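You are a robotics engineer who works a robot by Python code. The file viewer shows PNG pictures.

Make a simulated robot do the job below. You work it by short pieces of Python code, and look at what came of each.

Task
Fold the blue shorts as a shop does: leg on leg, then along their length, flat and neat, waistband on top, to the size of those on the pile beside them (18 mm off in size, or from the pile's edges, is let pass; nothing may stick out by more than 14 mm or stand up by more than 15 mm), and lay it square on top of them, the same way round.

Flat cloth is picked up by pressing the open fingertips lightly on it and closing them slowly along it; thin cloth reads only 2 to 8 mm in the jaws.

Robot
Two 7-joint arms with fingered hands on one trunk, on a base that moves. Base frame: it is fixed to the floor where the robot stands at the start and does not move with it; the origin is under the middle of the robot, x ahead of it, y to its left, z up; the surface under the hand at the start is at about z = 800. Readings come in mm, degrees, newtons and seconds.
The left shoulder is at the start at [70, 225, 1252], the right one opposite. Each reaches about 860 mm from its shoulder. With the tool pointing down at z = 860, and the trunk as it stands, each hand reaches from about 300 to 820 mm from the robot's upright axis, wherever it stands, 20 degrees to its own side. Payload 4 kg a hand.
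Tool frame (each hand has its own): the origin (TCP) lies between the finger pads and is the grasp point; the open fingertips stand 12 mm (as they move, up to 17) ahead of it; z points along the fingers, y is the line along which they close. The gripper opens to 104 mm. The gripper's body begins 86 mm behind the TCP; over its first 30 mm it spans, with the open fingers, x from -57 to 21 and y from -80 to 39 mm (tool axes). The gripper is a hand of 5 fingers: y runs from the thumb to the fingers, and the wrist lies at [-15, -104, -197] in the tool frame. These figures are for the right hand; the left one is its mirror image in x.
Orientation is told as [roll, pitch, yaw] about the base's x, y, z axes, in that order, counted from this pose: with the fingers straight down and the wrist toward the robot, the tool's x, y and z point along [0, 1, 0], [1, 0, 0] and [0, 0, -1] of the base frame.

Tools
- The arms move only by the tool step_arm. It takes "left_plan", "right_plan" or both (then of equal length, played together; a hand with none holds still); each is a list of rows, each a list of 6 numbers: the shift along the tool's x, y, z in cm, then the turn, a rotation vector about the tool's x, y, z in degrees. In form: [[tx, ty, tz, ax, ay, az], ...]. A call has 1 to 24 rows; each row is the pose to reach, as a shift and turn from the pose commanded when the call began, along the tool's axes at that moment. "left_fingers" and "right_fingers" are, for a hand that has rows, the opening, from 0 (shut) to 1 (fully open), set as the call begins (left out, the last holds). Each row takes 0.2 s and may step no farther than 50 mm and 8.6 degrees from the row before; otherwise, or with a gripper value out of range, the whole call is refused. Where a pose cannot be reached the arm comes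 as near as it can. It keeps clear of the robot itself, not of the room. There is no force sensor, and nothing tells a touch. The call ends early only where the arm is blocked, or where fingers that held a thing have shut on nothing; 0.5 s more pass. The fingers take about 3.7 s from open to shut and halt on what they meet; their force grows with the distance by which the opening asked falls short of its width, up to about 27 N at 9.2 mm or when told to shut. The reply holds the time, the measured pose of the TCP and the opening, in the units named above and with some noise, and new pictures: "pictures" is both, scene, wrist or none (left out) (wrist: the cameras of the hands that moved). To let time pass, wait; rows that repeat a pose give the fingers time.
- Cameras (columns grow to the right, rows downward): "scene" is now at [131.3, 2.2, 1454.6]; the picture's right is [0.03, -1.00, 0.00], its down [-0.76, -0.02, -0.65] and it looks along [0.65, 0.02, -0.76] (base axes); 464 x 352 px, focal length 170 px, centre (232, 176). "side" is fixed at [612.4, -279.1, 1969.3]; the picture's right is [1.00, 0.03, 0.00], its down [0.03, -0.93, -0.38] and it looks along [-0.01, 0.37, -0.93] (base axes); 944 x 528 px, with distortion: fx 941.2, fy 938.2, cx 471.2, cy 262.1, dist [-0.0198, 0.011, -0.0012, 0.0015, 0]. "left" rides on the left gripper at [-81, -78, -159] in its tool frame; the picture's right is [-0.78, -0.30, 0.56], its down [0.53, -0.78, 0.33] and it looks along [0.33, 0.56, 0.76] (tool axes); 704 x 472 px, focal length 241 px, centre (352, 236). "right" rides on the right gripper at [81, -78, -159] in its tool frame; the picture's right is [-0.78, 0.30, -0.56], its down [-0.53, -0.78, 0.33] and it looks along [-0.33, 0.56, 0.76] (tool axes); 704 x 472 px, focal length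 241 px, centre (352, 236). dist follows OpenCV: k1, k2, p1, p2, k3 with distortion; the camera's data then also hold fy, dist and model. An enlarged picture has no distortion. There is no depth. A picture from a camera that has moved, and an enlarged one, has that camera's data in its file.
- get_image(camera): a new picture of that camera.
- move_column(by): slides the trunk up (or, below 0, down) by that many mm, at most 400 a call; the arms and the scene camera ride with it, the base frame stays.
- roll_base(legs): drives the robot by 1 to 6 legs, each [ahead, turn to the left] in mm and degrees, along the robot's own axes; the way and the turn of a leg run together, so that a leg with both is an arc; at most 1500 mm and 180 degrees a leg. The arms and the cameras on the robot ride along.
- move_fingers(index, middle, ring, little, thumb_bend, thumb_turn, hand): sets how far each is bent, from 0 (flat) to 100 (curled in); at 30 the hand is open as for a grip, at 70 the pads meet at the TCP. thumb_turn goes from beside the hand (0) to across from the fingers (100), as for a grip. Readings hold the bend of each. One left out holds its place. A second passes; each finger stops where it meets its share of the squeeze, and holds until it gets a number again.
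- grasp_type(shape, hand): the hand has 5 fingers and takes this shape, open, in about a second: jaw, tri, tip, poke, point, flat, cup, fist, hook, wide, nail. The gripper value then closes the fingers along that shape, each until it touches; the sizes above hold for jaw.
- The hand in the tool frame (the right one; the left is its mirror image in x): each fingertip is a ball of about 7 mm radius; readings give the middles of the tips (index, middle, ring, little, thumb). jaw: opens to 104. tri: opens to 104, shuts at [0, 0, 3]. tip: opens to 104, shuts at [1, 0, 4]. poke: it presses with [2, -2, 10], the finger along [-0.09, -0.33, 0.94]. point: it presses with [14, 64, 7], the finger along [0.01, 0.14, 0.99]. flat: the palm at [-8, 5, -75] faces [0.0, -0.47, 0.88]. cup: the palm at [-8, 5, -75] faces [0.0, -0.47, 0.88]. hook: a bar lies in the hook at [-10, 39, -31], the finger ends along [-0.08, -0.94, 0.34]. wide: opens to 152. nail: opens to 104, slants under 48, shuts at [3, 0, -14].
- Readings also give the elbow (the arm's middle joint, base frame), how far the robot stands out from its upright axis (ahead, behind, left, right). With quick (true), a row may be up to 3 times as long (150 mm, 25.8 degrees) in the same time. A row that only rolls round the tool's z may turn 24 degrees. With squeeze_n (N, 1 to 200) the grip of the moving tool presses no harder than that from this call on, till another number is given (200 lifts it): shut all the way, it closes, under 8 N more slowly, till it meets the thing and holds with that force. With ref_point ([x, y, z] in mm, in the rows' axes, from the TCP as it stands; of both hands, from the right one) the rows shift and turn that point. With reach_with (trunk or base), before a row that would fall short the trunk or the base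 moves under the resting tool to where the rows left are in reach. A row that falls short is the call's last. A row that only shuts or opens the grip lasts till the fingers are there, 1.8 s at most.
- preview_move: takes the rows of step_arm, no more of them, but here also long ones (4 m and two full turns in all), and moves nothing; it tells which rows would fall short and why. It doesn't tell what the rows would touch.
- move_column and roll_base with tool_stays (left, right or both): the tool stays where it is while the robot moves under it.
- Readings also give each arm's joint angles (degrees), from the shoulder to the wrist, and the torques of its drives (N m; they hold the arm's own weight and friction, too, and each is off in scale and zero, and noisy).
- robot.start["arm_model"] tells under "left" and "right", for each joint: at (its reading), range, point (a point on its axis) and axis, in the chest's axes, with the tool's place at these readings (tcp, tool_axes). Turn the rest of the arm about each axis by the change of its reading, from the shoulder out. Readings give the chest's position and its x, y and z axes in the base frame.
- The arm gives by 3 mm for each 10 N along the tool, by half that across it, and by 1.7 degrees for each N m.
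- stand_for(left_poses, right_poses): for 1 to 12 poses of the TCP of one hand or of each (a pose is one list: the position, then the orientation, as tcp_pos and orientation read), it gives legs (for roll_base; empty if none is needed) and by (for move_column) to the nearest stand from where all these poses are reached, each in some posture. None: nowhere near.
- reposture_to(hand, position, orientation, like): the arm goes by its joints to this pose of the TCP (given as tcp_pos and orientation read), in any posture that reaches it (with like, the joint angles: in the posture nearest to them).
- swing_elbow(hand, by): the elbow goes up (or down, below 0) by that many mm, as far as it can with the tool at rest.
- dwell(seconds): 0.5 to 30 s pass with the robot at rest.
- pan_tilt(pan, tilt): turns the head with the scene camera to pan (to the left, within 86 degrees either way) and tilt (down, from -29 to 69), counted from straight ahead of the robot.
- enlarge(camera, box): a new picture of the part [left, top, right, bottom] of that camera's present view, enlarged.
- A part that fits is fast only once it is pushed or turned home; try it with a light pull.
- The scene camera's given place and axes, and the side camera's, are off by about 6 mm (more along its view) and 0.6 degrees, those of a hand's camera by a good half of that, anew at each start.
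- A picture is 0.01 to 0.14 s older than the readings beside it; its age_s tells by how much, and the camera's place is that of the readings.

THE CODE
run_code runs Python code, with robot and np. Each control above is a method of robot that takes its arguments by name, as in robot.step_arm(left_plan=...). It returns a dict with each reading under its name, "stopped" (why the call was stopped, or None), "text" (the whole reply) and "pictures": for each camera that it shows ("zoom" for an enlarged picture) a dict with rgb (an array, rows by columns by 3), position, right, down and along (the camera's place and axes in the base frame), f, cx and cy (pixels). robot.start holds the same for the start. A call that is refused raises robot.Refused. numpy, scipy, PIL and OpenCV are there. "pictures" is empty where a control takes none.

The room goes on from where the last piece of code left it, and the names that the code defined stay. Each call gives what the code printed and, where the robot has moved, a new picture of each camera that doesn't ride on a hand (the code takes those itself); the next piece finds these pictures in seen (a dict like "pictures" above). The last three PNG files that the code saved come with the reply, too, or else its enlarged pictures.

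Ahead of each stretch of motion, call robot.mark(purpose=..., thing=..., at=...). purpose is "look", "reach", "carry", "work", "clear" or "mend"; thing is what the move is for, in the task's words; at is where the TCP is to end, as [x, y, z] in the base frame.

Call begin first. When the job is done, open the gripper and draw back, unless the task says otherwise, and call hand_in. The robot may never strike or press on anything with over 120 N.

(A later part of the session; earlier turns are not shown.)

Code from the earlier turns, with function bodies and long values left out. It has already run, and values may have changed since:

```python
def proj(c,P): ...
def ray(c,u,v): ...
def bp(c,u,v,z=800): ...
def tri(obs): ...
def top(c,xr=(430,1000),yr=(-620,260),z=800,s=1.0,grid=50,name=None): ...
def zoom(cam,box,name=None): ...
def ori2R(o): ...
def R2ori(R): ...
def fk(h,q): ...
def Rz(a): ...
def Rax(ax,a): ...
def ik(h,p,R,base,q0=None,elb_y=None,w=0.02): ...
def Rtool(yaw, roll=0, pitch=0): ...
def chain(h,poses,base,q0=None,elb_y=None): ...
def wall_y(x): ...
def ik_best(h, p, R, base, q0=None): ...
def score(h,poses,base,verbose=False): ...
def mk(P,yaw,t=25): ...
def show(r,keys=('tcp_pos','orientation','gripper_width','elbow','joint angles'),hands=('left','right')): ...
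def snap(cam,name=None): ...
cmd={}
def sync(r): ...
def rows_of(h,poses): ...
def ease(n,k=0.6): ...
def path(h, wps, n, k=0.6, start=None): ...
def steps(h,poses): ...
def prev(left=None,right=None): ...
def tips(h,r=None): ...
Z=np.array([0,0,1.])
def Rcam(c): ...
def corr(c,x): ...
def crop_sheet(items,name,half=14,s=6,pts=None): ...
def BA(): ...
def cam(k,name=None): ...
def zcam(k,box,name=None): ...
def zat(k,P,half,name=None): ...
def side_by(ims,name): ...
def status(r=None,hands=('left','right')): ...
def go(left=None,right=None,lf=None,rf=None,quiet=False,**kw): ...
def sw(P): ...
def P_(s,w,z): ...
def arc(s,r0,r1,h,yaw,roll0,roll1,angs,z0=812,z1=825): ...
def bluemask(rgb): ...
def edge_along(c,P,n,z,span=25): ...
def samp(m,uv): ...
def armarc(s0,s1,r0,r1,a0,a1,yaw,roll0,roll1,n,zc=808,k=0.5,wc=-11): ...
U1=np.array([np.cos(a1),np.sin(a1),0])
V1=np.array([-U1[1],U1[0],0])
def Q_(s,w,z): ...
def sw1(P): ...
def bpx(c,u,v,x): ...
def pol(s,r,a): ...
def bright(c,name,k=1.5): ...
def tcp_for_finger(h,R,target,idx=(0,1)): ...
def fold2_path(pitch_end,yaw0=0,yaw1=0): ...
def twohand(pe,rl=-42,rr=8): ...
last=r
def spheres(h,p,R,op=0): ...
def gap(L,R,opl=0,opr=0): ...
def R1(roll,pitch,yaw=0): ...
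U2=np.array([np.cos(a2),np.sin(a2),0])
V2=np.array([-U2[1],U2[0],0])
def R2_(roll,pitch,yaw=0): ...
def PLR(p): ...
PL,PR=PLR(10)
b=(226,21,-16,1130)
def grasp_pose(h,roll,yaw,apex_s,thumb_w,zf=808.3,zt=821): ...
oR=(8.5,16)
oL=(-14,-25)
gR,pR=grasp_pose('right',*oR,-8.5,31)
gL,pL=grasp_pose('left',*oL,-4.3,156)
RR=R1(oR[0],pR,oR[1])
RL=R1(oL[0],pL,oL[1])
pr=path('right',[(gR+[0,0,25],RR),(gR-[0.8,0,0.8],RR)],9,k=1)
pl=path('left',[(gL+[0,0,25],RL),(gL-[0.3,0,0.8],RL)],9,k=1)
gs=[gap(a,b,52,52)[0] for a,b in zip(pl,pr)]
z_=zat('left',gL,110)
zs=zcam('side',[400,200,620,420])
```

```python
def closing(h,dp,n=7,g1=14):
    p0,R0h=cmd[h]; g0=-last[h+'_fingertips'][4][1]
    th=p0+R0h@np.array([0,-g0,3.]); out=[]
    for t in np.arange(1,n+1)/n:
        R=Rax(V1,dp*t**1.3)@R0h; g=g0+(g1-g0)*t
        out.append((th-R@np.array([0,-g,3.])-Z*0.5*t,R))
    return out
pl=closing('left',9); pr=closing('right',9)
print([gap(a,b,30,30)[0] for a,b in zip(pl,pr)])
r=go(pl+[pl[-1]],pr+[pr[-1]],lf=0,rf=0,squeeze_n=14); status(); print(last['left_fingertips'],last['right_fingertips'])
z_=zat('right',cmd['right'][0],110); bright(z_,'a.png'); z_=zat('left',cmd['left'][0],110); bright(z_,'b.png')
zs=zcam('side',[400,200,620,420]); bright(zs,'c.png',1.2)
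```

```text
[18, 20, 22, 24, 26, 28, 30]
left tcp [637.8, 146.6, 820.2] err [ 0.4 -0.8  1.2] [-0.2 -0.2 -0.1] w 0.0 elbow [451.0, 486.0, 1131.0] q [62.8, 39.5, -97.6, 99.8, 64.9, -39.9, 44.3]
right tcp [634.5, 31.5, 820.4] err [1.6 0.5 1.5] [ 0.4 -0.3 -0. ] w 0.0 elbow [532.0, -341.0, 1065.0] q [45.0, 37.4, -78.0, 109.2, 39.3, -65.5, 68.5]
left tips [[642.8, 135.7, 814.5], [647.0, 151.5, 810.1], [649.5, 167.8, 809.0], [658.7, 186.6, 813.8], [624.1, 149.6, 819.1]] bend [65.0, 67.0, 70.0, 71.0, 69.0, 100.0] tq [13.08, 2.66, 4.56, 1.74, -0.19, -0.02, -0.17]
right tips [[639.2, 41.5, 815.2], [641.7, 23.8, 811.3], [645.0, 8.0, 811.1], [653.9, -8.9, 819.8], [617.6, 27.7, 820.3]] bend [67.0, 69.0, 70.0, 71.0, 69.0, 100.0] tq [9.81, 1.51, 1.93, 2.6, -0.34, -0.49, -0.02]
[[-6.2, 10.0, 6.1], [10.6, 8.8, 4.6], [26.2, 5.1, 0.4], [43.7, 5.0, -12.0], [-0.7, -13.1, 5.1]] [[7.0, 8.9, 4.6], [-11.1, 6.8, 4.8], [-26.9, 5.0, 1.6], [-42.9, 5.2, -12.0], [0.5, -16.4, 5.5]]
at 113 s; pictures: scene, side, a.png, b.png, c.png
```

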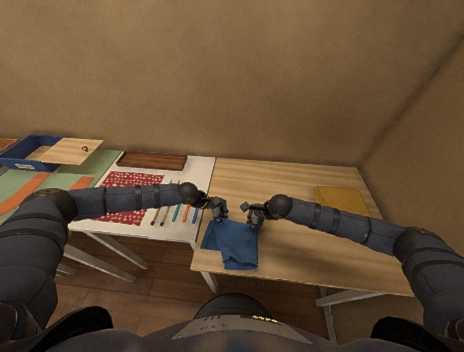

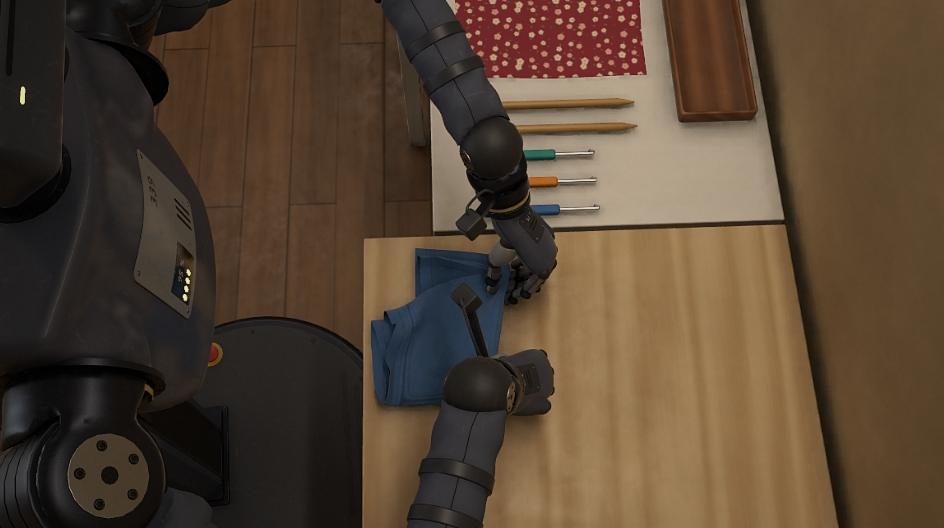

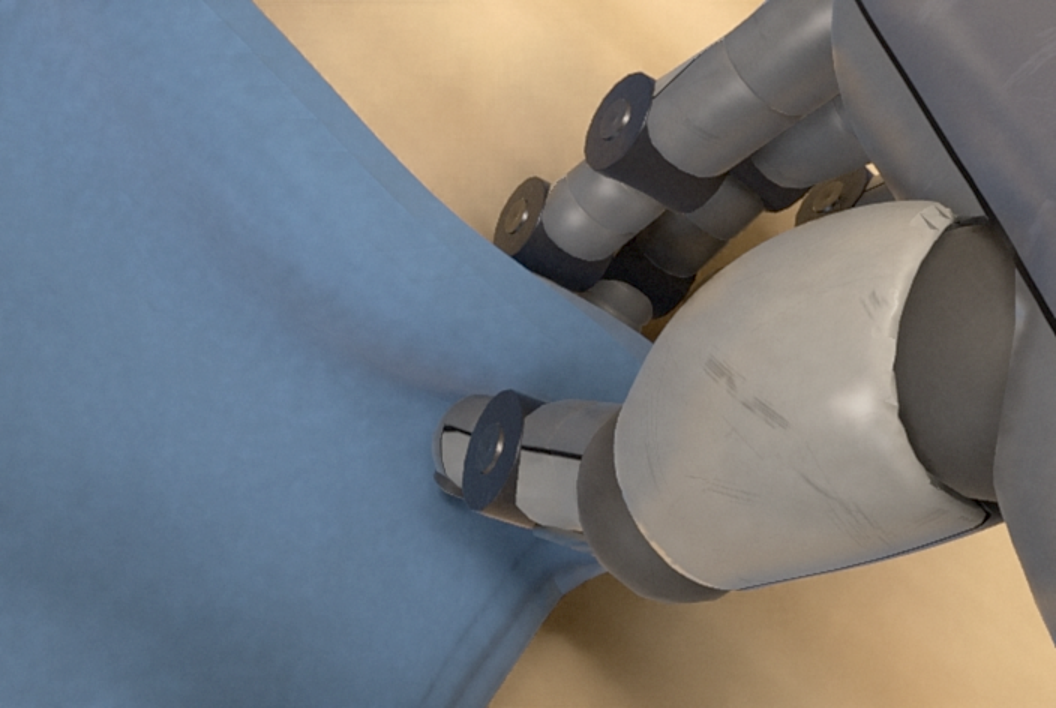

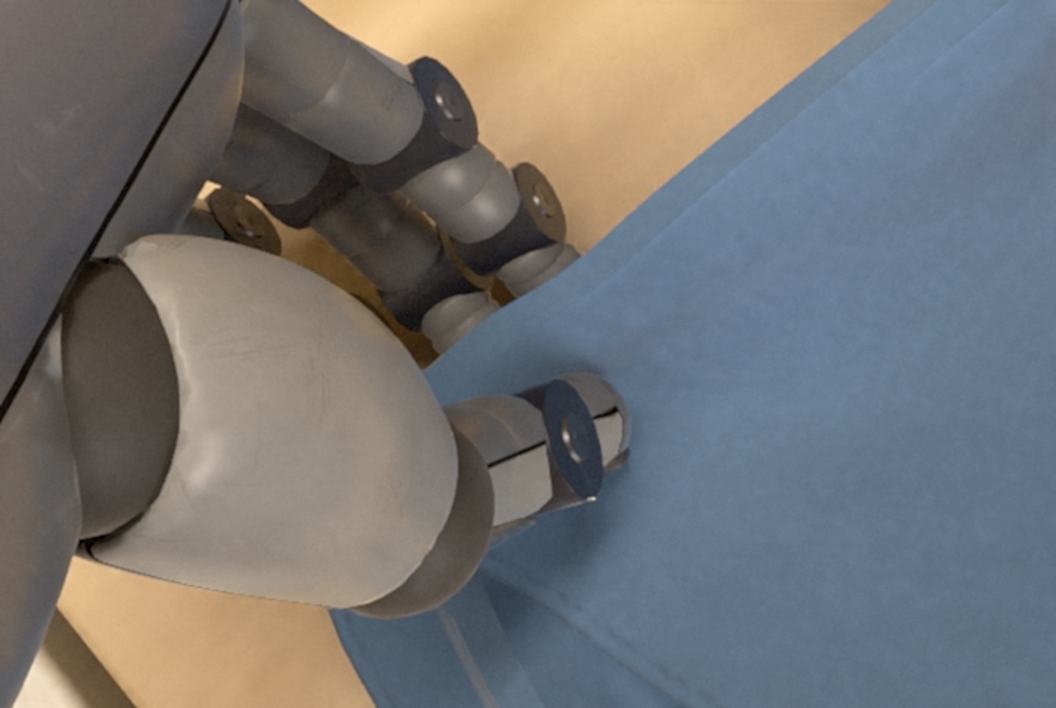

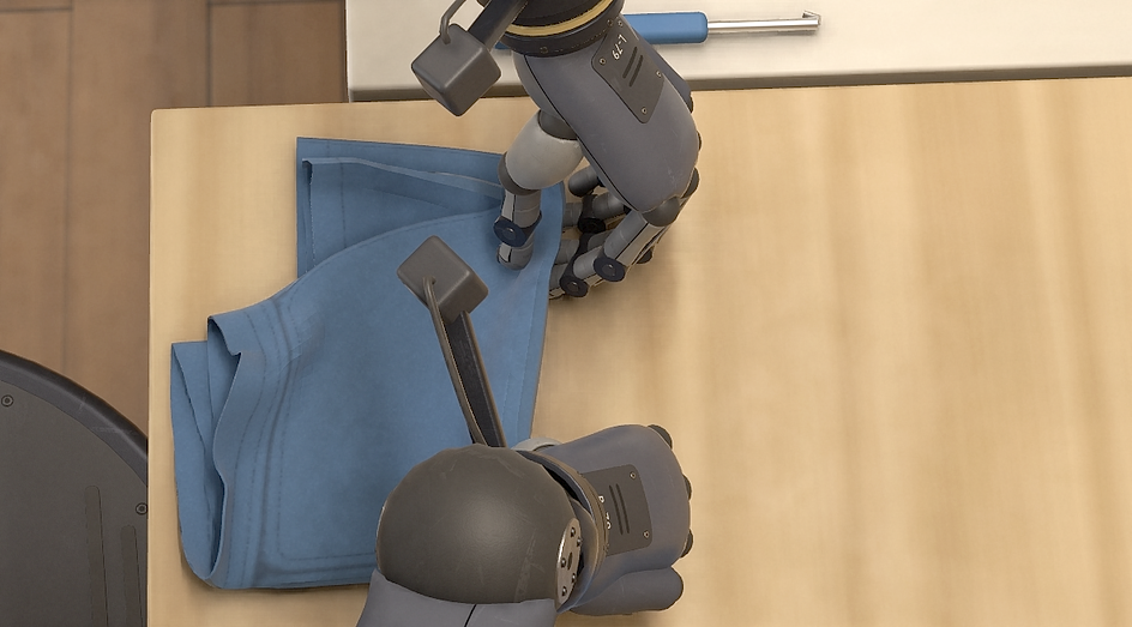

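```python
pL0,pR0=cmd['left'][0].copy(),cmd['right'][0].copy(); print(sw1(pL0),sw1(pR0))
robot.mark(purpose='carry',thing='blue shorts',at=[650,30,1022])
pl=path('left',[(pL0+[2,0,70],R1(-14,14,-23))],7,k=0.8); pr=path('right',[(pR0+[3,0,70],R1(6,16,15))],7,k=0.8)
print([gap(a,b,12,12)[0] for a,b in zip(pl,pr)])
r=go(pl,pr); print(last['left_fingertips'],last['right_fingertips'])
Rr=cam('right','a.png'); Ll=cam('left','b.png')
zs=zcam('side',[380,200,600,420]); bright(zs,'c.png',1.2)
for cz in (1150,1190,1220,1256):
    PL,PR=PLR(8); b=(226,21,-17,cz); print(cz,'L %.1f R %.1f'%(score('left',PL,b),score('right',PR,b)))
```

```text
[-37.5 150.8 819. ] [-46.4  34.6 818.9]
[29, 27, 24, 22, 19, 17, 17]
left tcp [639.8, 147.1, 889.2] err [ 0.4 -0.3  0.2] [ 0.1 -0.1 -0.1] w 0.3 elbow [440.0, 507.0, 1157.0] q [66.5, 44.6, -94.3, 113.1, 53.3, -46.0, 56.4]
right tcp [636.7, 31.6, 889.1] err [0.8 0.6 0.2] [ 0.4 -0.3  0.2] w 0.0 elbow [549.0, -340.0, 1089.0] q [50.9, 37.8, -76.4, 118.6, 39.3, -76.7, 72.4]
[[-5.4, 10.0, 4.4], [9.5, 7.3, 4.9], [27.0, 0.1, -0.9], [41.9, 1.8, -12.3], [-2.2, -9.2, 2.6]] [[8.5, 4.9, 4.6], [-11.3, 3.6, 4.9], [-28.8, -0.2, 0.2], [-41.8, 1.4, -11.7], [1.4, -14.2, 4.1]]
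1150 L 0.2 R 2.9
1190 L 0.6 R 5.1
1220 L 1.4 R 19.7
1256 L 5.6 R 143.8
at 115 s; pictures: scene, side, a.png, b.png, c.png
```

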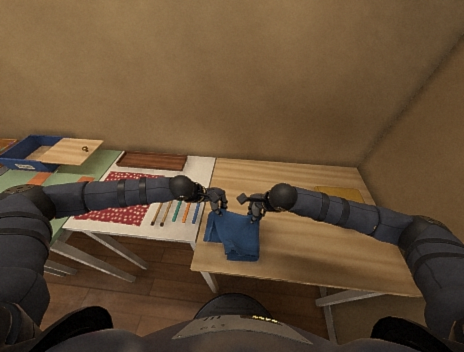

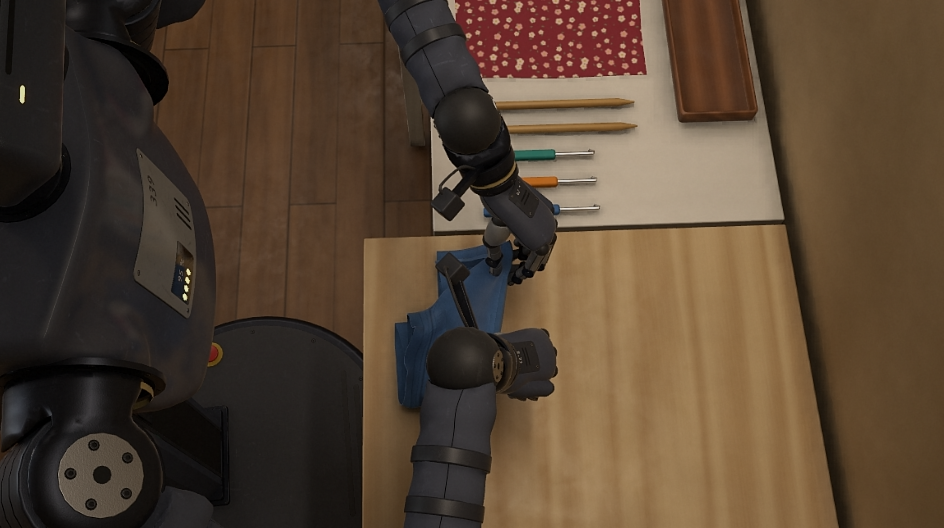

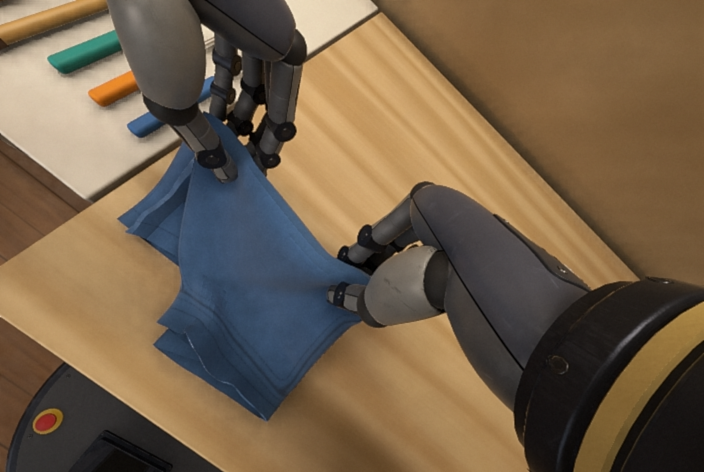

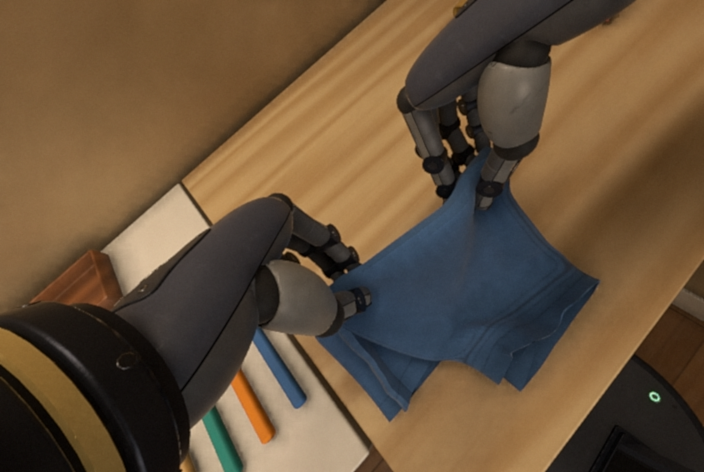

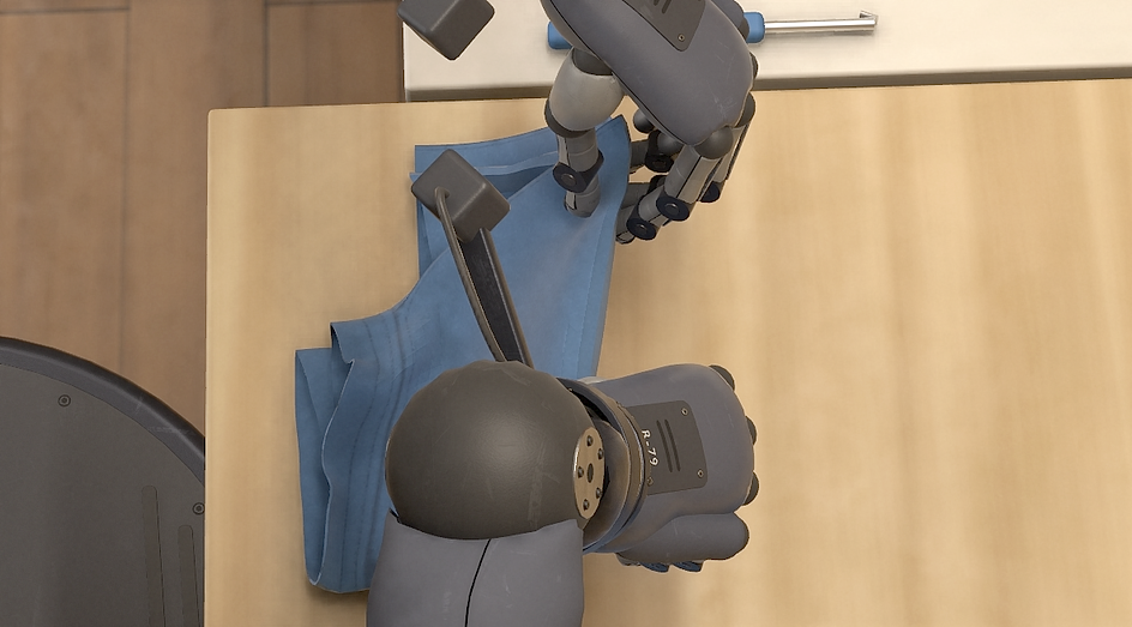

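```python
z_=zcam('left',[300,260,460,430]); bright(z_,'a.png')
z_=zcam('right',[105,95,275,285]); bright(z_,'b.png')
z_=zcam('scene',[195,195,270,265]); bright(z_,'c.png',2)
```

```text
at 115 s; pictures: a.png, b.png, c.png
```

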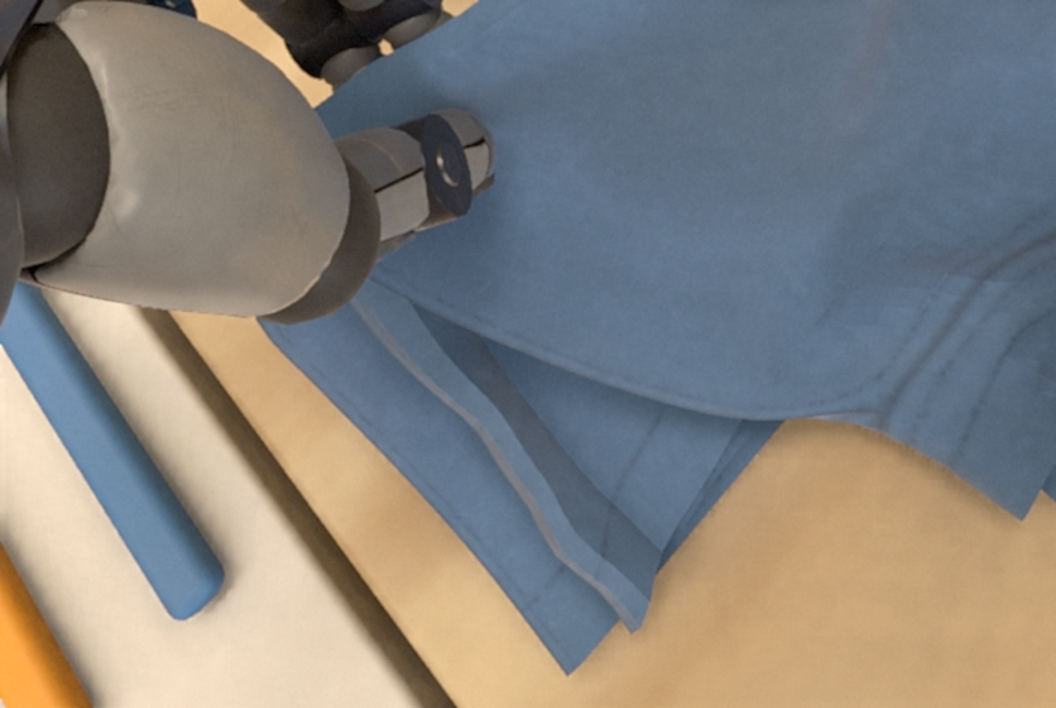

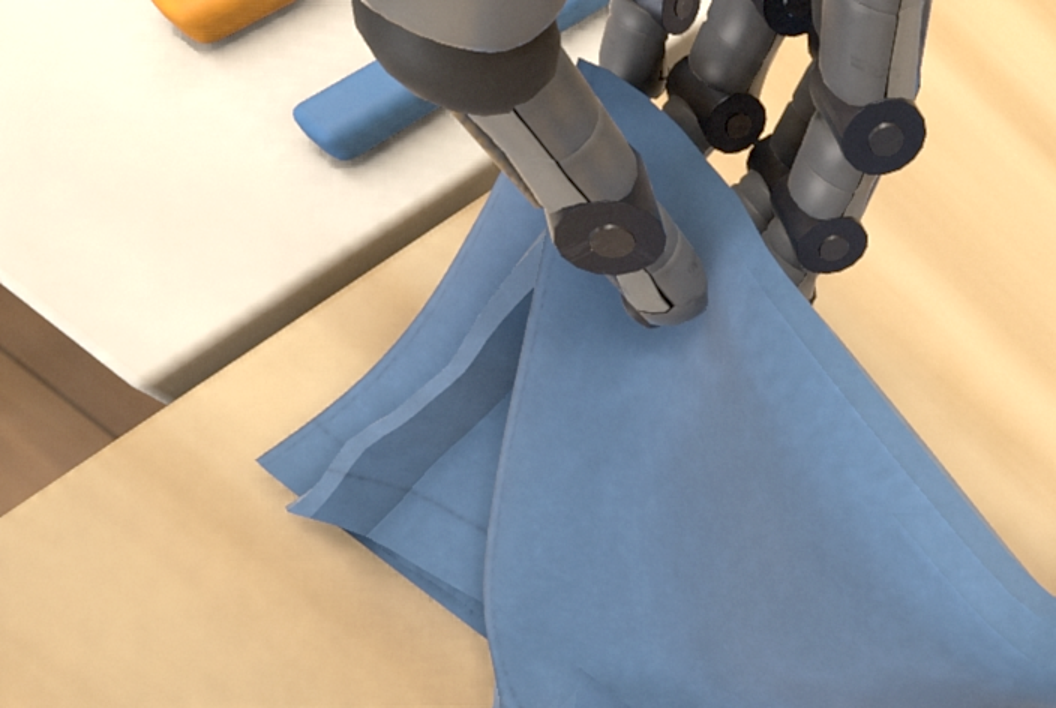

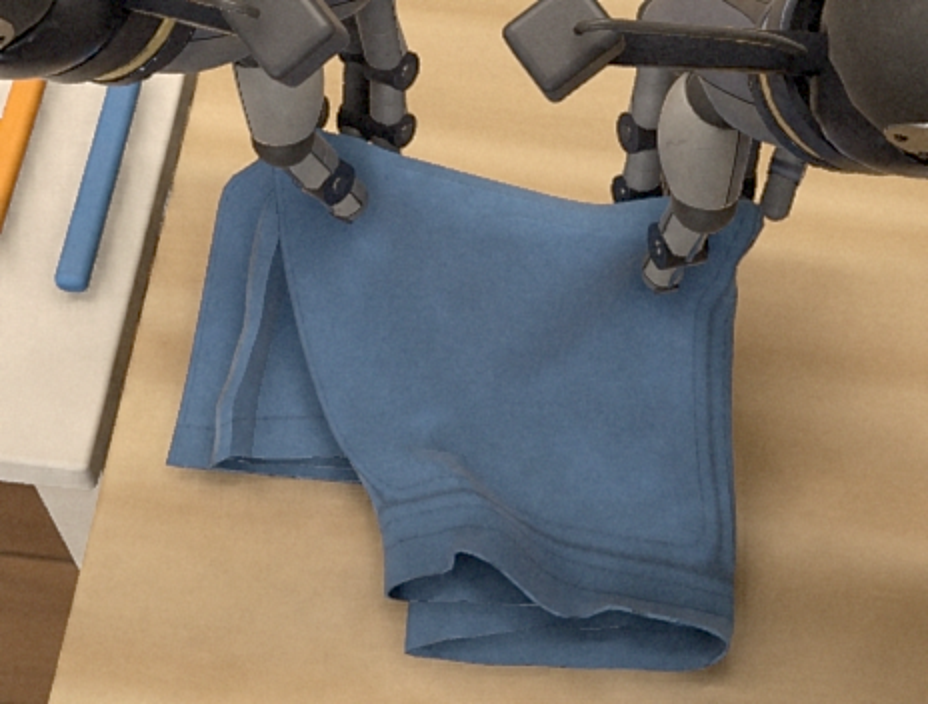

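```python
pl=path('left',[(pL0+[10,0,200],R1(-14,8,-22))],11,k=0.8); pr=path('right',[(pR0+[15,0,200],R1(3.5,13,15))],11,k=0.8)
print([gap(a,b,12,12)[0] for a,b in zip(pl,pr)])
r=go(pl,pr); print(last['left_fingertips'],last['right_fingertips'],r['stands out'])
Rr=cam('right','a.png'); Ll=cam('left','b.png')
z_=zcam('scene',[180,165,290,265]); bright(z_,'c.png',2)
```

```text
[16, 16, 15, 14, 13, 12, 12, 11, 10, 10, 10]
left tcp [647.5, 146.7, 1020.0] err [ 0.1 -0.7  1. ] [ 0.1 -0.2 -0.2] w 0.3 elbow [441.0, 522.0, 1213.0] q [78.8, 48.0, -86.7, 124.1, 61.3, -57.1, 59.6]
right tcp [648.3, 31.1, 1018.9] err [ 0.4  0.1 -0. ] [ 0.4 -0.3  0.2] w 0.0 elbow [589.0, -325.0, 1146.0] q [65.1, 35.8, -68.4, 125.2, 53.6, -92.7, 73.2]
[[-5.4, 10.0, 4.4], [9.5, 7.3, 4.9], [27.0, 0.1, -0.9], [41.9, 1.8, -12.3], [-2.2, -9.2, 2.6]] [[8.5, 4.9, 4.6], [-11.3, 3.6, 4.9], [-28.3, 1.4, 0.0], [-41.8, 1.4, -11.7], [1.4, -14.2, 4.1]] [520.0, 270.0, 520.0, 480.0]
at 119 s; pictures: scene, side, a.png, b.png, c.png
```

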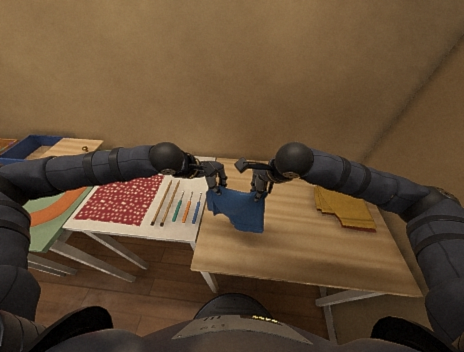

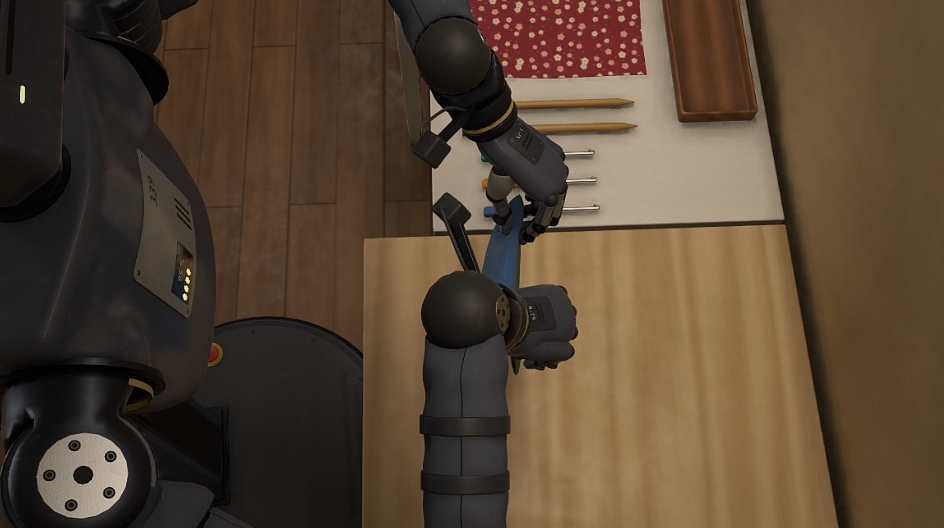

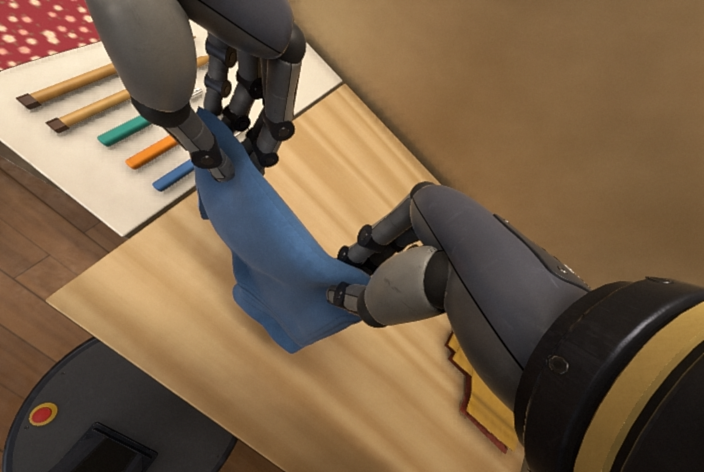

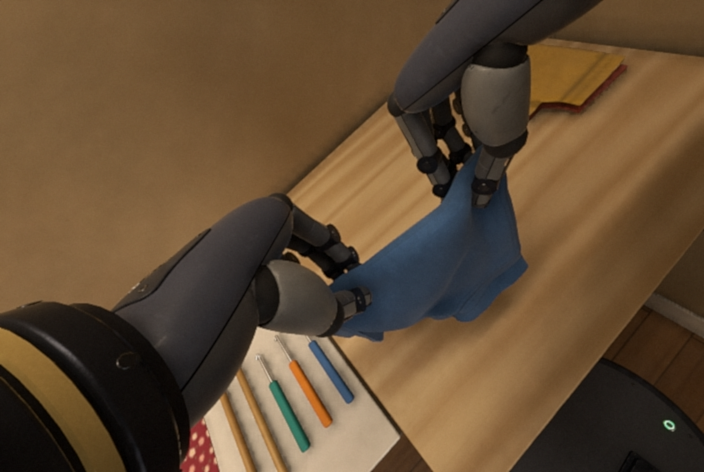

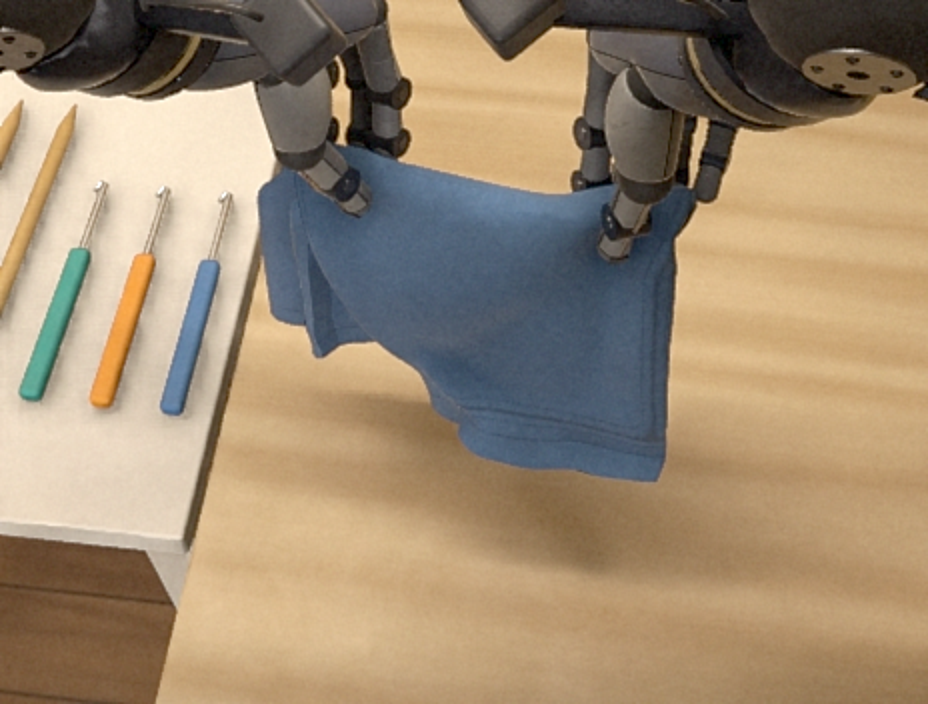

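```python
print('waist R',tri([(Rr,292,352),(Ll,527,265),(z_,660/2,480/2)]))
print('waist arch',tri([(Rr,234,297),(Ll,468,321),(z_,462/2,445/2)]))
print('hem inner leg',tri([(Rr,204,219),(Ll,381,340),(z_,319/2,357/2)]))
O2=np.array([899,-447,0.])
def W_(s,w,z): return O2+U2*s+V2*w+Z*z
def sw2(P): d=np.array(P,float)-O2; return np.array([d@U2,d@V2,P[2]])
b0=last['robot x, y, heading']; leg=(20,-25)
th=np.radians(b0[2]+leg[1]/2); b1=(b0[0]+leg[0]*np.cos(th),b0[1]+leg[0]*np.sin(th),b0[2]+leg[1]); print(b0,b1,np.hypot(b1[0]-470,b1[1]-183))
def back(P,R=None):
    Q=Rz(b0[2]-b1[2])@(np.array(P)-[b1[0],b1[1],0])+[b0[0],b0[1],0]
    return Q if R is None else (Q,Rz(b0[2]-b1[2])@R)
def fwd(P): return Rz(b1[2]-b0[2])@(np.array(P,float)-[b0[0],b0[1],0])+[b1[0],b1[1],0]
HL=(W_(-228,151,1015),R2_(-14,6,-22)); HR=(W_(-235,30,1015),R2_(3,11,14))
print(HL[0],HR[0],back(*HL)[0],back(*HR)[0],gap(HL,HR))
pl=path('left',[back(*HL)],11,k=1); pr=path('right',[back(*HR)],11,k=1)
prev(pl,pr)
q=last['right_joint angles']; bb=(b0[0],b0[1],b0[2],last['chest position'][2])
for p,R in pr: q,e,pts=ik('right',p,R,bb,q)
print(q,pts[3],'after turn elbow',fwd(pts[3]),'wrist',fwd(pts[5]))
```

```text
waist R (array([582.3,  -9.8, 888.1]), [array([1.7, 1.1]), array([-0.4, -0.4]), array([-2.5,  0.7])])
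waist arch (array([581.8,  85. , 895.5]), [array([-1.9, -1. ]), array([-0.5,  0.1]), array([2.6, 0.1])])
hem inner leg (array([623.7, 172.1, 884.3]), [array([ 3.2, -3. ]), array([3.5, 4.2]), array([ 0.6, -1.2])])
[207.3, 28.0, 8.2] (np.float64(227.24370267050233), np.float64(26.500425463473444), -16.8) 288.8299442980961
[ 662.  -310.6 1015. ] [ 662.6 -431.8 1015. ] [ 743.8  -93.8 1015. ] [ 795.5 -203.4 1015. ] (11, 19, 19)
L steps (np.float64(37.0), np.float64(3.8))
R steps (np.float64(39.4), np.float64(3.6))
every row is in reach
left fingertips at the last pose, as now bent (base frame): [[754.0, -100.0, 1013.0], [749.0, -85.0, 1008.0], [740.0, -68.0, 1009.0], [740.0, -51.0, 1016.0], [734.0, -98.0, 1013.0]]
right fingertips at the last pose, as now bent (base frame): [[793.0, -194.0, 1010.0], [805.0, -209.0, 1008.0], [815.0, -224.0, 1012.0], [828.0, -233.0, 1022.0], [784.0, -212.0, 1014.0]]
[ 62.6  61.  -58.2  93.1  85.5 -71.6  -5.5] [ 507.  -439.4 1186.1] after turn elbow [ 301.3 -523.8 1186.1] wrist [ 607.2 -485.6 1224.9]
at 120 s; pictures: scene, side
```

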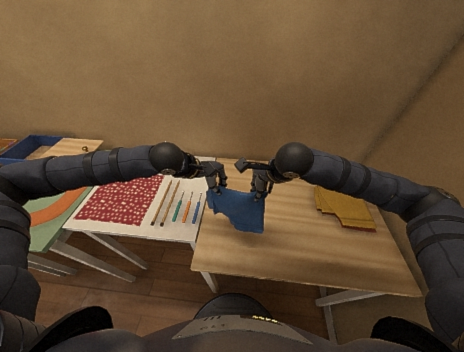

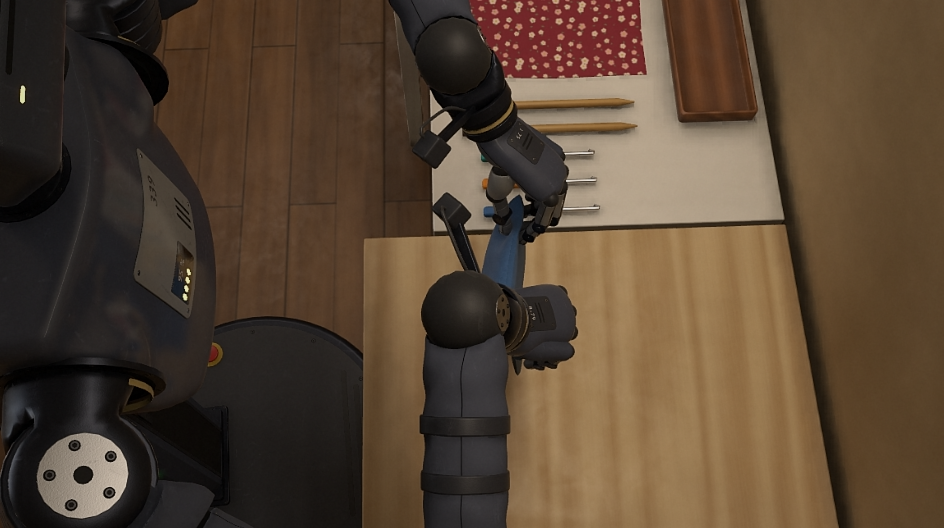

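```python
oR=(4,4); oL=(-17,-29)
def pair(s,z,p,ds=7): return (W_(s+ds,151,z+1),R2_(oL[0],p-5,oL[1])),(W_(s,30,z),R2_(oR[0],p,oR[1]))
HL,HR=pair(-180,995,11)
lay=[pair(-150,963,11),pair(-90,910,12),pair(-28,853,13),pair(25,858,0)]
print([gap(*x) for x in [(HL,HR)]+lay])
for cz in (1256,1220,1190):
  bb=(*b1,cz)
  for ey in (-440,-410):
    print(cz,ey)
    q,e,pts=ik('right',*HR,bb,last['right_joint angles'],elb_y=ey,w=0.002)
    print('   start',e,q.round(),pts[3].round(),pts[5].round())
    pp=path('right',[x[1] for x in lay],20,k=0,start=HR)
    for i,(p,R) in enumerate(pp):
        q,e,pts=ik('right',p,R,bb,q)
        if i%5==4: print('   ',round(e,1),q.round(),pts[3].round(),pts[5].round())
  print('  left',score('left',[HL]+[x[0] for x in lay],bb))
```

```text
[(25, 19, 19), (25, 19, 19), (25, 19, 19), (25, 19, 19), (25, 19, 19)]
1256 -440
   start 0.0001386627891725071 [ 45.  34. -19.  84.  52. -93.  -6.] [ 377. -440. 1072.] [ 656. -468. 1206.]
    0.0 [ 48.  27. -23.  69.  47. -84. -12.] [ 412. -415. 1073.] [ 707. -465. 1156.]
    0.0 [ 57.  18. -26.  44.  45. -73. -20.] [ 464. -380. 1098.] [ 763. -462. 1109.]
    19.7 [ 70.   7. -26.   7.  46. -55. -34.] [ 520. -332. 1160.] [ 794. -448. 1069.]
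    28.0 [ 69.   7. -21.   7.  50. -44. -42.] [ 519. -330. 1154.] [ 792. -443. 1058.]
1256 -410
   start 0.0001497412060830028 [ 43.  27.  -9.  84.  43. -99. -12.] [ 393. -410. 1051.] [ 656. -468. 1206.]
    0.0 [ 46.  22. -13.  69.  39. -89. -16.] [ 422. -390. 1058.] [ 707. -465. 1156.]
    0.0 [ 55.  15. -16.  44.  36. -76. -23.] [ 469. -365. 1090.] [ 763. -462. 1109.]
    19.7 [ 70.   7. -17.   7.  37. -55. -35.] [ 520. -332. 1160.] [ 794. -448. 1069.]
    28.0 [ 68.   6. -11.   7.  41. -44. -42.] [ 519. -330. 1154.] [ 792. -443. 1058.]
  left 162.62630075501565
1220 -440
   start 0.00013659973330821225 [ 48.  33. -17.  85.  51. -98.  -6.] [ 391. -440. 1047.] [ 656. -468. 1206.]
    0.0 [ 51.  27. -21.  70.  47. -89. -11.] [ 420. -417. 1048.] [ 707. -465. 1156.]
    0.0 [ 58.  19. -25.  48.  44. -78. -18.] [ 465. -385. 1069.] [ 763. -462. 1109.]
    11.8 [ 73.   7. -25.   7.  44. -59. -33.] [ 525. -334. 1141.] [ 802. -452. 1067.]
    19.2 [ 72.   7. -20.   7.  48. -47. -40.] [ 524. -332. 1135.] [ 801. -448. 1055.]
1220 -410
   start 0.0001499867912792474 [  46.   26.   -8.   85.   42. -104.  -11.] [ 408. -410. 1028.] [ 656. -468. 1206.]
    0.0 [ 49.  21. -12.  70.  38. -93. -16.] [ 432. -391. 1033.] [ 707. -465. 1156.]
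    0.0 [ 57.  15. -15.  48.  35. -81. -22.] [ 471. -368. 1061.] [ 763. -462. 1109.]
    11.8 [ 73.   7. -16.   7.  35. -59. -34.] [ 525. -334. 1141.] [ 802. -452. 1067.]
    19.2 [ 72.   6. -11.   7.  39. -48. -40.] [ 524. -332. 1135.] [ 801. -448. 1055.]
  left 15.857859410293699
1190 -440
   start 0.00013594287466750269 [  51.   32.  -16.   85.   51. -102.   -5.] [ 402. -440. 1029.] [ 656. -468. 1206.]
    0.0 [ 54.  27. -20.  71.  47. -93. -10.] [ 428. -418. 1028.] [ 707. -465. 1156.]
    0.0 [ 60.  19. -24.  50.  43. -82. -17.] [ 468. -388. 1048.] [ 763. -462. 1109.]
    6.4 [ 76.   8. -25.   7.  43. -62. -32.] [ 528. -336. 1126.] [ 808. -455. 1066.]
    13.2 [ 74.   7. -20.   7.  47. -50. -38.] [ 527. -334. 1120.] [ 807. -451. 1054.]
1190 -410
   start 0.00015143668234741814 [  50.   25.   -7.   85.   42. -108.  -11.] [ 421. -410. 1011.] [ 656. -468. 1206.]
    0.0 [ 52.  21. -11.  71.  38. -97. -15.] [ 441. -392. 1014.] [ 707. -465. 1156.]
    0.0 [ 58.  15. -14.  50.  35. -85. -20.] [ 475. -370. 1039.] [ 763. -462. 1109.]
    6.4 [ 75.   7. -15.   7.  34. -62. -33.] [ 528. -336. 1126.] [ 808. -455. 1066.]
    13.2 [ 74.   6. -11.   7.  38. -51. -39.] [ 527. -334. 1120.] [ 807. -451. 1054.]
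  left 3.4767258230940343
at 120 s; pictures: none, as the robot has not moved
```

```python
lay=[pair(-150,963,11),pair(-90,910,10),pair(-28,853,8),pair(20,858,-8)]
for hd in (-8,-10,-12,-14):
  for cz in (1130,1160,1190):
    bb=(226,25,hd,cz)
    out=[]
    for h,i in (('left',0),('right',1)):
        q=last[h+'_joint angles']; res=[]
        for x in [(HL,HR)]+lay:
            q,e,pts=ik_best(h,*x[i],bb,q); res.append((e,q[1],q[3],q[5]))
        res=np.array(res); out.append('%s cost %.1f minq2 %.0f minq4 %.0f minq6 %.0f'%(h,res[:,0].sum(),res[:,1].min(),res[:,2].min(),res[:,3].min()))
    print(hd,cz,out)
```

```text
-8 1130 ['left cost 30.6 minq2 -23 minq4 22 minq6 -63', 'right cost 9.1 minq2 27 minq4 52 minq6 -108']
-8 1160 ['left cost 93.6 minq2 -23 minq4 21 minq6 -63', 'right cost 5.7 minq2 25 minq4 50 minq6 -106']
-8 1190 ['left cost 302.4 minq2 -23 minq4 20 minq6 -62', 'right cost 2.9 minq2 24 minq4 47 minq6 -103']
-10 1130 ['left cost 11.6 minq2 -18 minq4 28 minq6 -65', 'right cost 8.1 minq2 24 minq4 48 minq6 -107']
-10 1160 ['left cost 19.8 minq2 -21 minq4 21 minq6 -64', 'right cost 5.0 minq2 23 minq4 46 minq6 -105']
-10 1190 ['left cost 63.0 minq2 -23 minq4 16 minq6 -63', 'right cost 2.5 minq2 21 minq4 43 minq6 -103']
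-12 1130 ['left cost 4.3 minq2 -13 minq4 35 minq6 -67', 'right cost 7.2 minq2 21 minq4 45 minq6 -107']
-12 1160 ['left cost 6.9 minq2 -15 minq4 29 minq6 -66', 'right cost 4.3 minq2 20 minq4 42 minq6 -105']
-12 1190 ['left cost 15.6 minq2 -19 minq4 21 minq6 -65', 'right cost 2.1 minq2 19 minq4 39 minq6 -102']
-14 1130 ['left cost 1.2 minq2 -9 minq4 40 minq6 -70', 'right cost 6.2 minq2 19 minq4 40 minq6 -106']
-14 1160 ['left cost 2.1 minq2 -11 minq4 36 minq6 -69', 'right cost 3.6 minq2 17 minq4 38 minq6 -104']
-14 1190 ['left cost 4.7 minq2 -13 minq4 29 minq6 -67', 'right cost 1.7 minq2 16 minq4 34 minq6 -102']
at 120 s; pictures: none, as the robot has not moved
```

```python
leg=(20,-22.2); th=np.radians(b0[2]+leg[1]/2); b1=(b0[0]+leg[0]*np.cos(th),b0[1]+leg[0]*np.sin(th),b0[2]+leg[1])
pl=path('left',[back(*HL)],16,k=1); pr=path('right',[back(*HR)],16,k=1)
print(pl[-1][0],pr[-1][0],[gap(a,b,8,8)[0] for a,b in zip(pl,pr)])
robot.mark(purpose='carry',thing='blue shorts',at=W_(-28,30,853).tolist())
r=go(pl,pr); print('elbow after turn',fwd(r['right_elbow']))
r=robot.move_column(by=-85,tool_stays='both'); last=r; sync(r); show(r); print('elbow after turn',fwd(r['right_elbow']))
print(last['left_fingertips'],last['right_fingertips'])
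```

```text
[786.8 -96.4 996. ] [ 833.2 -208.4  995. ] [10, 10, 10, 11, 11, 12, 13, 15, 16, 18, 20, 22, 23, 24, 25, 25]
left tcp [787.3, -99.4, 997.0] err [ 0.5 -3.   1. ] [ 0.2 -0.4 -0.1] w 0.3 elbow [567.0, 270.0, 1179.0] q [76.3, -2.7, -87.9, 79.0, 39.9, -64.2, 85.3]
right tcp [833.8, -208.5, 994.8] err [ 0.6 -0.1 -0.2] [ 0.2 -0.2  0.1] w 0.0 elbow [524.0, -426.0, 1178.0] q [63.1, 57.2, -59.9, 87.5, 77.6, -69.3, 5.7]
elbow after turn [ 349. -513. 1178.]
t 125.3 stopped None base [207.3, 28.0, 8.2] chest [209.0, 26.4, 1171.8] out [650.0, 270.0, 310.0, 570.0]
  left tcp_pos=[786.6, -99.3, 996.9] orientation=[-17.6, -3.2, -2.0] gripper_width=0.3 elbow=[574.0, 271.0, 1139.0] joint angles=[83.7, -2.8, -82.0, 81.1, 47.4, -70.9, 82.2]
  right tcp_pos=[834.5, -208.5, 995.3] orientation=[4.8, 10.4, 30.1] gripper_width=0.0 elbow=[535.0, -424.0, 1124.0] joint angles=[72.5, 57.0, -58.3, 87.7, 81.2, -79.3, 6.8]
elbow after turn [ 359.9 -515.3 1124. ]
[[-5.9, 9.9, 5.0], [10.1, 6.6, 5.6], [27.0, 0.1, -0.9], [41.9, 1.8, -12.3], [-0.7, -9.2, 3.6]] [[8.5, 4.9, 4.6], [-11.3, 3.6, 4.9], [-28.1, -0.2, -0.2], [-41.8, 1.4, -11.7], [1.4, -14.2, 4.1]]
at 125 s; pictures: scene, side
```

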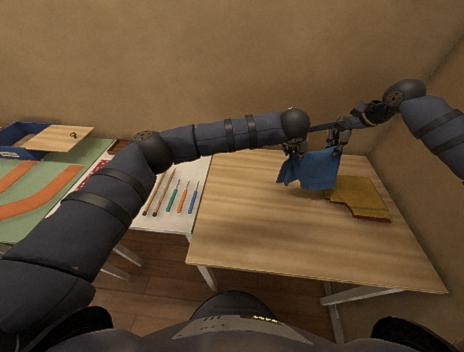

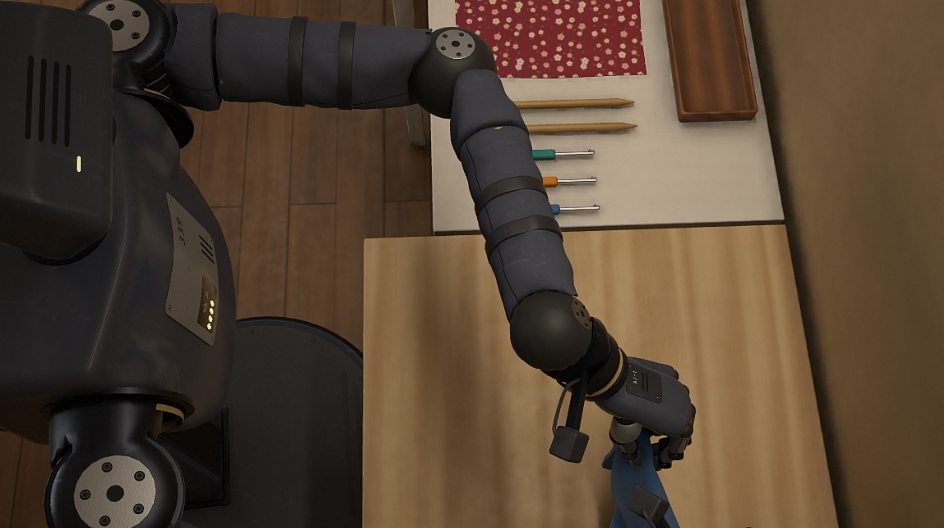

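```python
r=robot.swing_elbow(hand='right',by=-115); last=r; show(r); e=fwd(r['right_elbow']); print('elbow after turn',e, wall_y(e[0]))
if e[1]>-452:
    r=robot.roll_base(legs=[list(leg)]); last=r; sync(r); show(r)
    print(sw2(r['left_tcp_pos']),sw2(r['right_tcp_pos']))
    Rr=cam('right','a.png'); Ll=cam('left','b.png')
```

```text
t 127.4 stopped None base [207.3, 28.0, 8.2] chest [209.1, 26.6, 1171.5] out [650.0, 270.0, 310.0, 480.0]
  left tcp_pos=[786.7, -99.2, 996.6] orientation=[-17.6, -3.2, -2.0] gripper_width=0.3 elbow=[574.0, 270.0, 1138.0] joint angles=[83.7, -2.9, -82.0, 81.1, 47.4, -70.9, 82.1]
  right tcp_pos=[834.3, -208.6, 994.6] orientation=[4.9, 10.4, 29.9] gripper_width=0.0 elbow=[558.0, -335.0, 1011.0] joint angles=[50.3, 34.3, -11.0, 87.7, 51.3, -105.8, -4.6]
elbow after turn [ 414.8 -441.6 1011. ] -562.6218142889846
t 129.1 stopped None base [226.3, 27.3, -14.2] chest [228.6, 26.3, 1171.5] out [650.0, 270.0, 310.0, 480.0]
  left tcp_pos=[715.8, -309.3, 996.8] orientation=[-17.6, -3.2, -24.2] gripper_width=0.3 elbow=[659.0, 113.0, 1138.0] joint angles=[83.7, -2.8, -82.0, 81.0, 47.3, -70.9, 82.1]
  right tcp_pos=[717.3, -428.2, 994.7] orientation=[4.8, 10.5, 7.6] gripper_width=0.0 elbow=[414.0, -441.0, 1011.0] joint angles=[50.3, 34.3, -11.1, 87.8, 51.2, -105.9, -4.6]
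[-174.2  148.9  996.8] [-180.2   30.2  994.7]
at 129 s; pictures: scene, side, a.png, b.png
```

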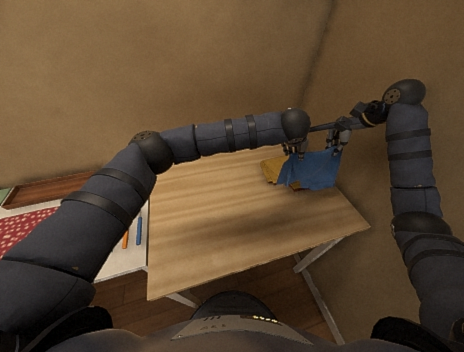

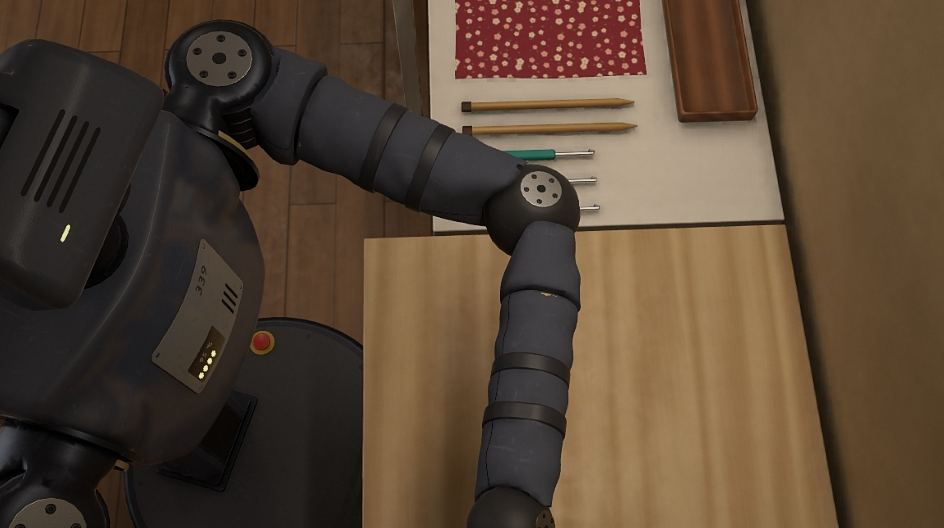

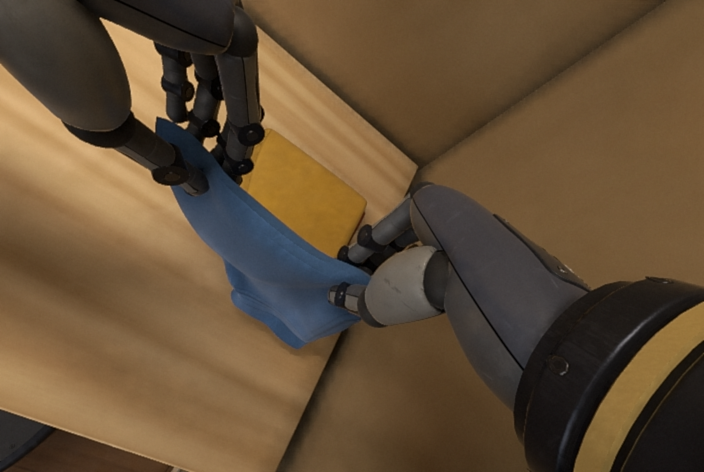

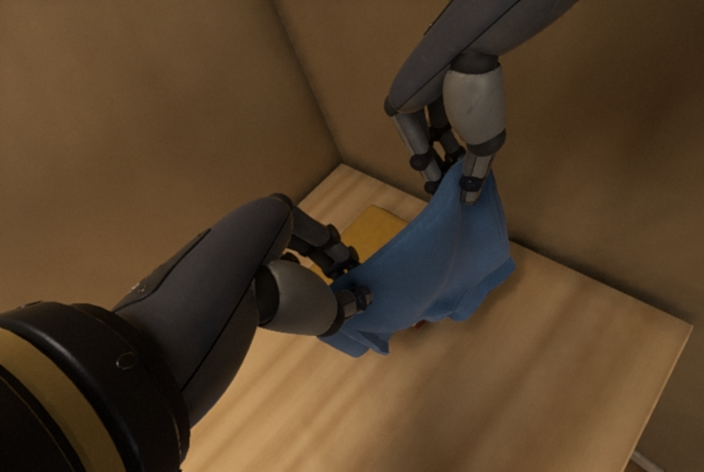

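```python
zc=zcam('scene',[250,135,350,205]); bright(zc,'a.png',2)
top(Rr,xr=(700,960),yr=(-540,-220),z=826,s=2.5,grid=20,name='b.png')
z_=zcam('left',[290,190,530,370]); bright(z_,'c.png')
for n,o in {'waist R':[(Rr,297,349),(Ll,516,267)],'arch':[(Rr,232,298),(Ll,460,321)],'pile fold R':[(Rr,366,201),(Ll,372,205)]}.items():
    p,e=tri(o); print(n,p,sw2(p),e)
print('table far right',tri([(Rr,418,166),(Ll,342,163)]))
```

```text
waist R [ 652.9 -463.2  864.6] [-246.6   -0.7  864.6] [array([-0. ,  0.1]), array([-0.1, -0. ])]
arch [ 660.4 -370.7  866. ] [-233.4   91.2  866. ] [array([-0.2,  1.1]), array([-1.1, -0.4])]
pile fold R [ 892.2 -441.7  833.5] [ -6.5   5.7 833.5] [array([-0.2,  0.7]), array([-0.6, -0.3])]
table far right (array([1063.8, -498.3,  810.5]), [array([-0.,  0.]), array([ 0., -0.])])
at 133 s; pictures: a.png, b.png, c.png
```

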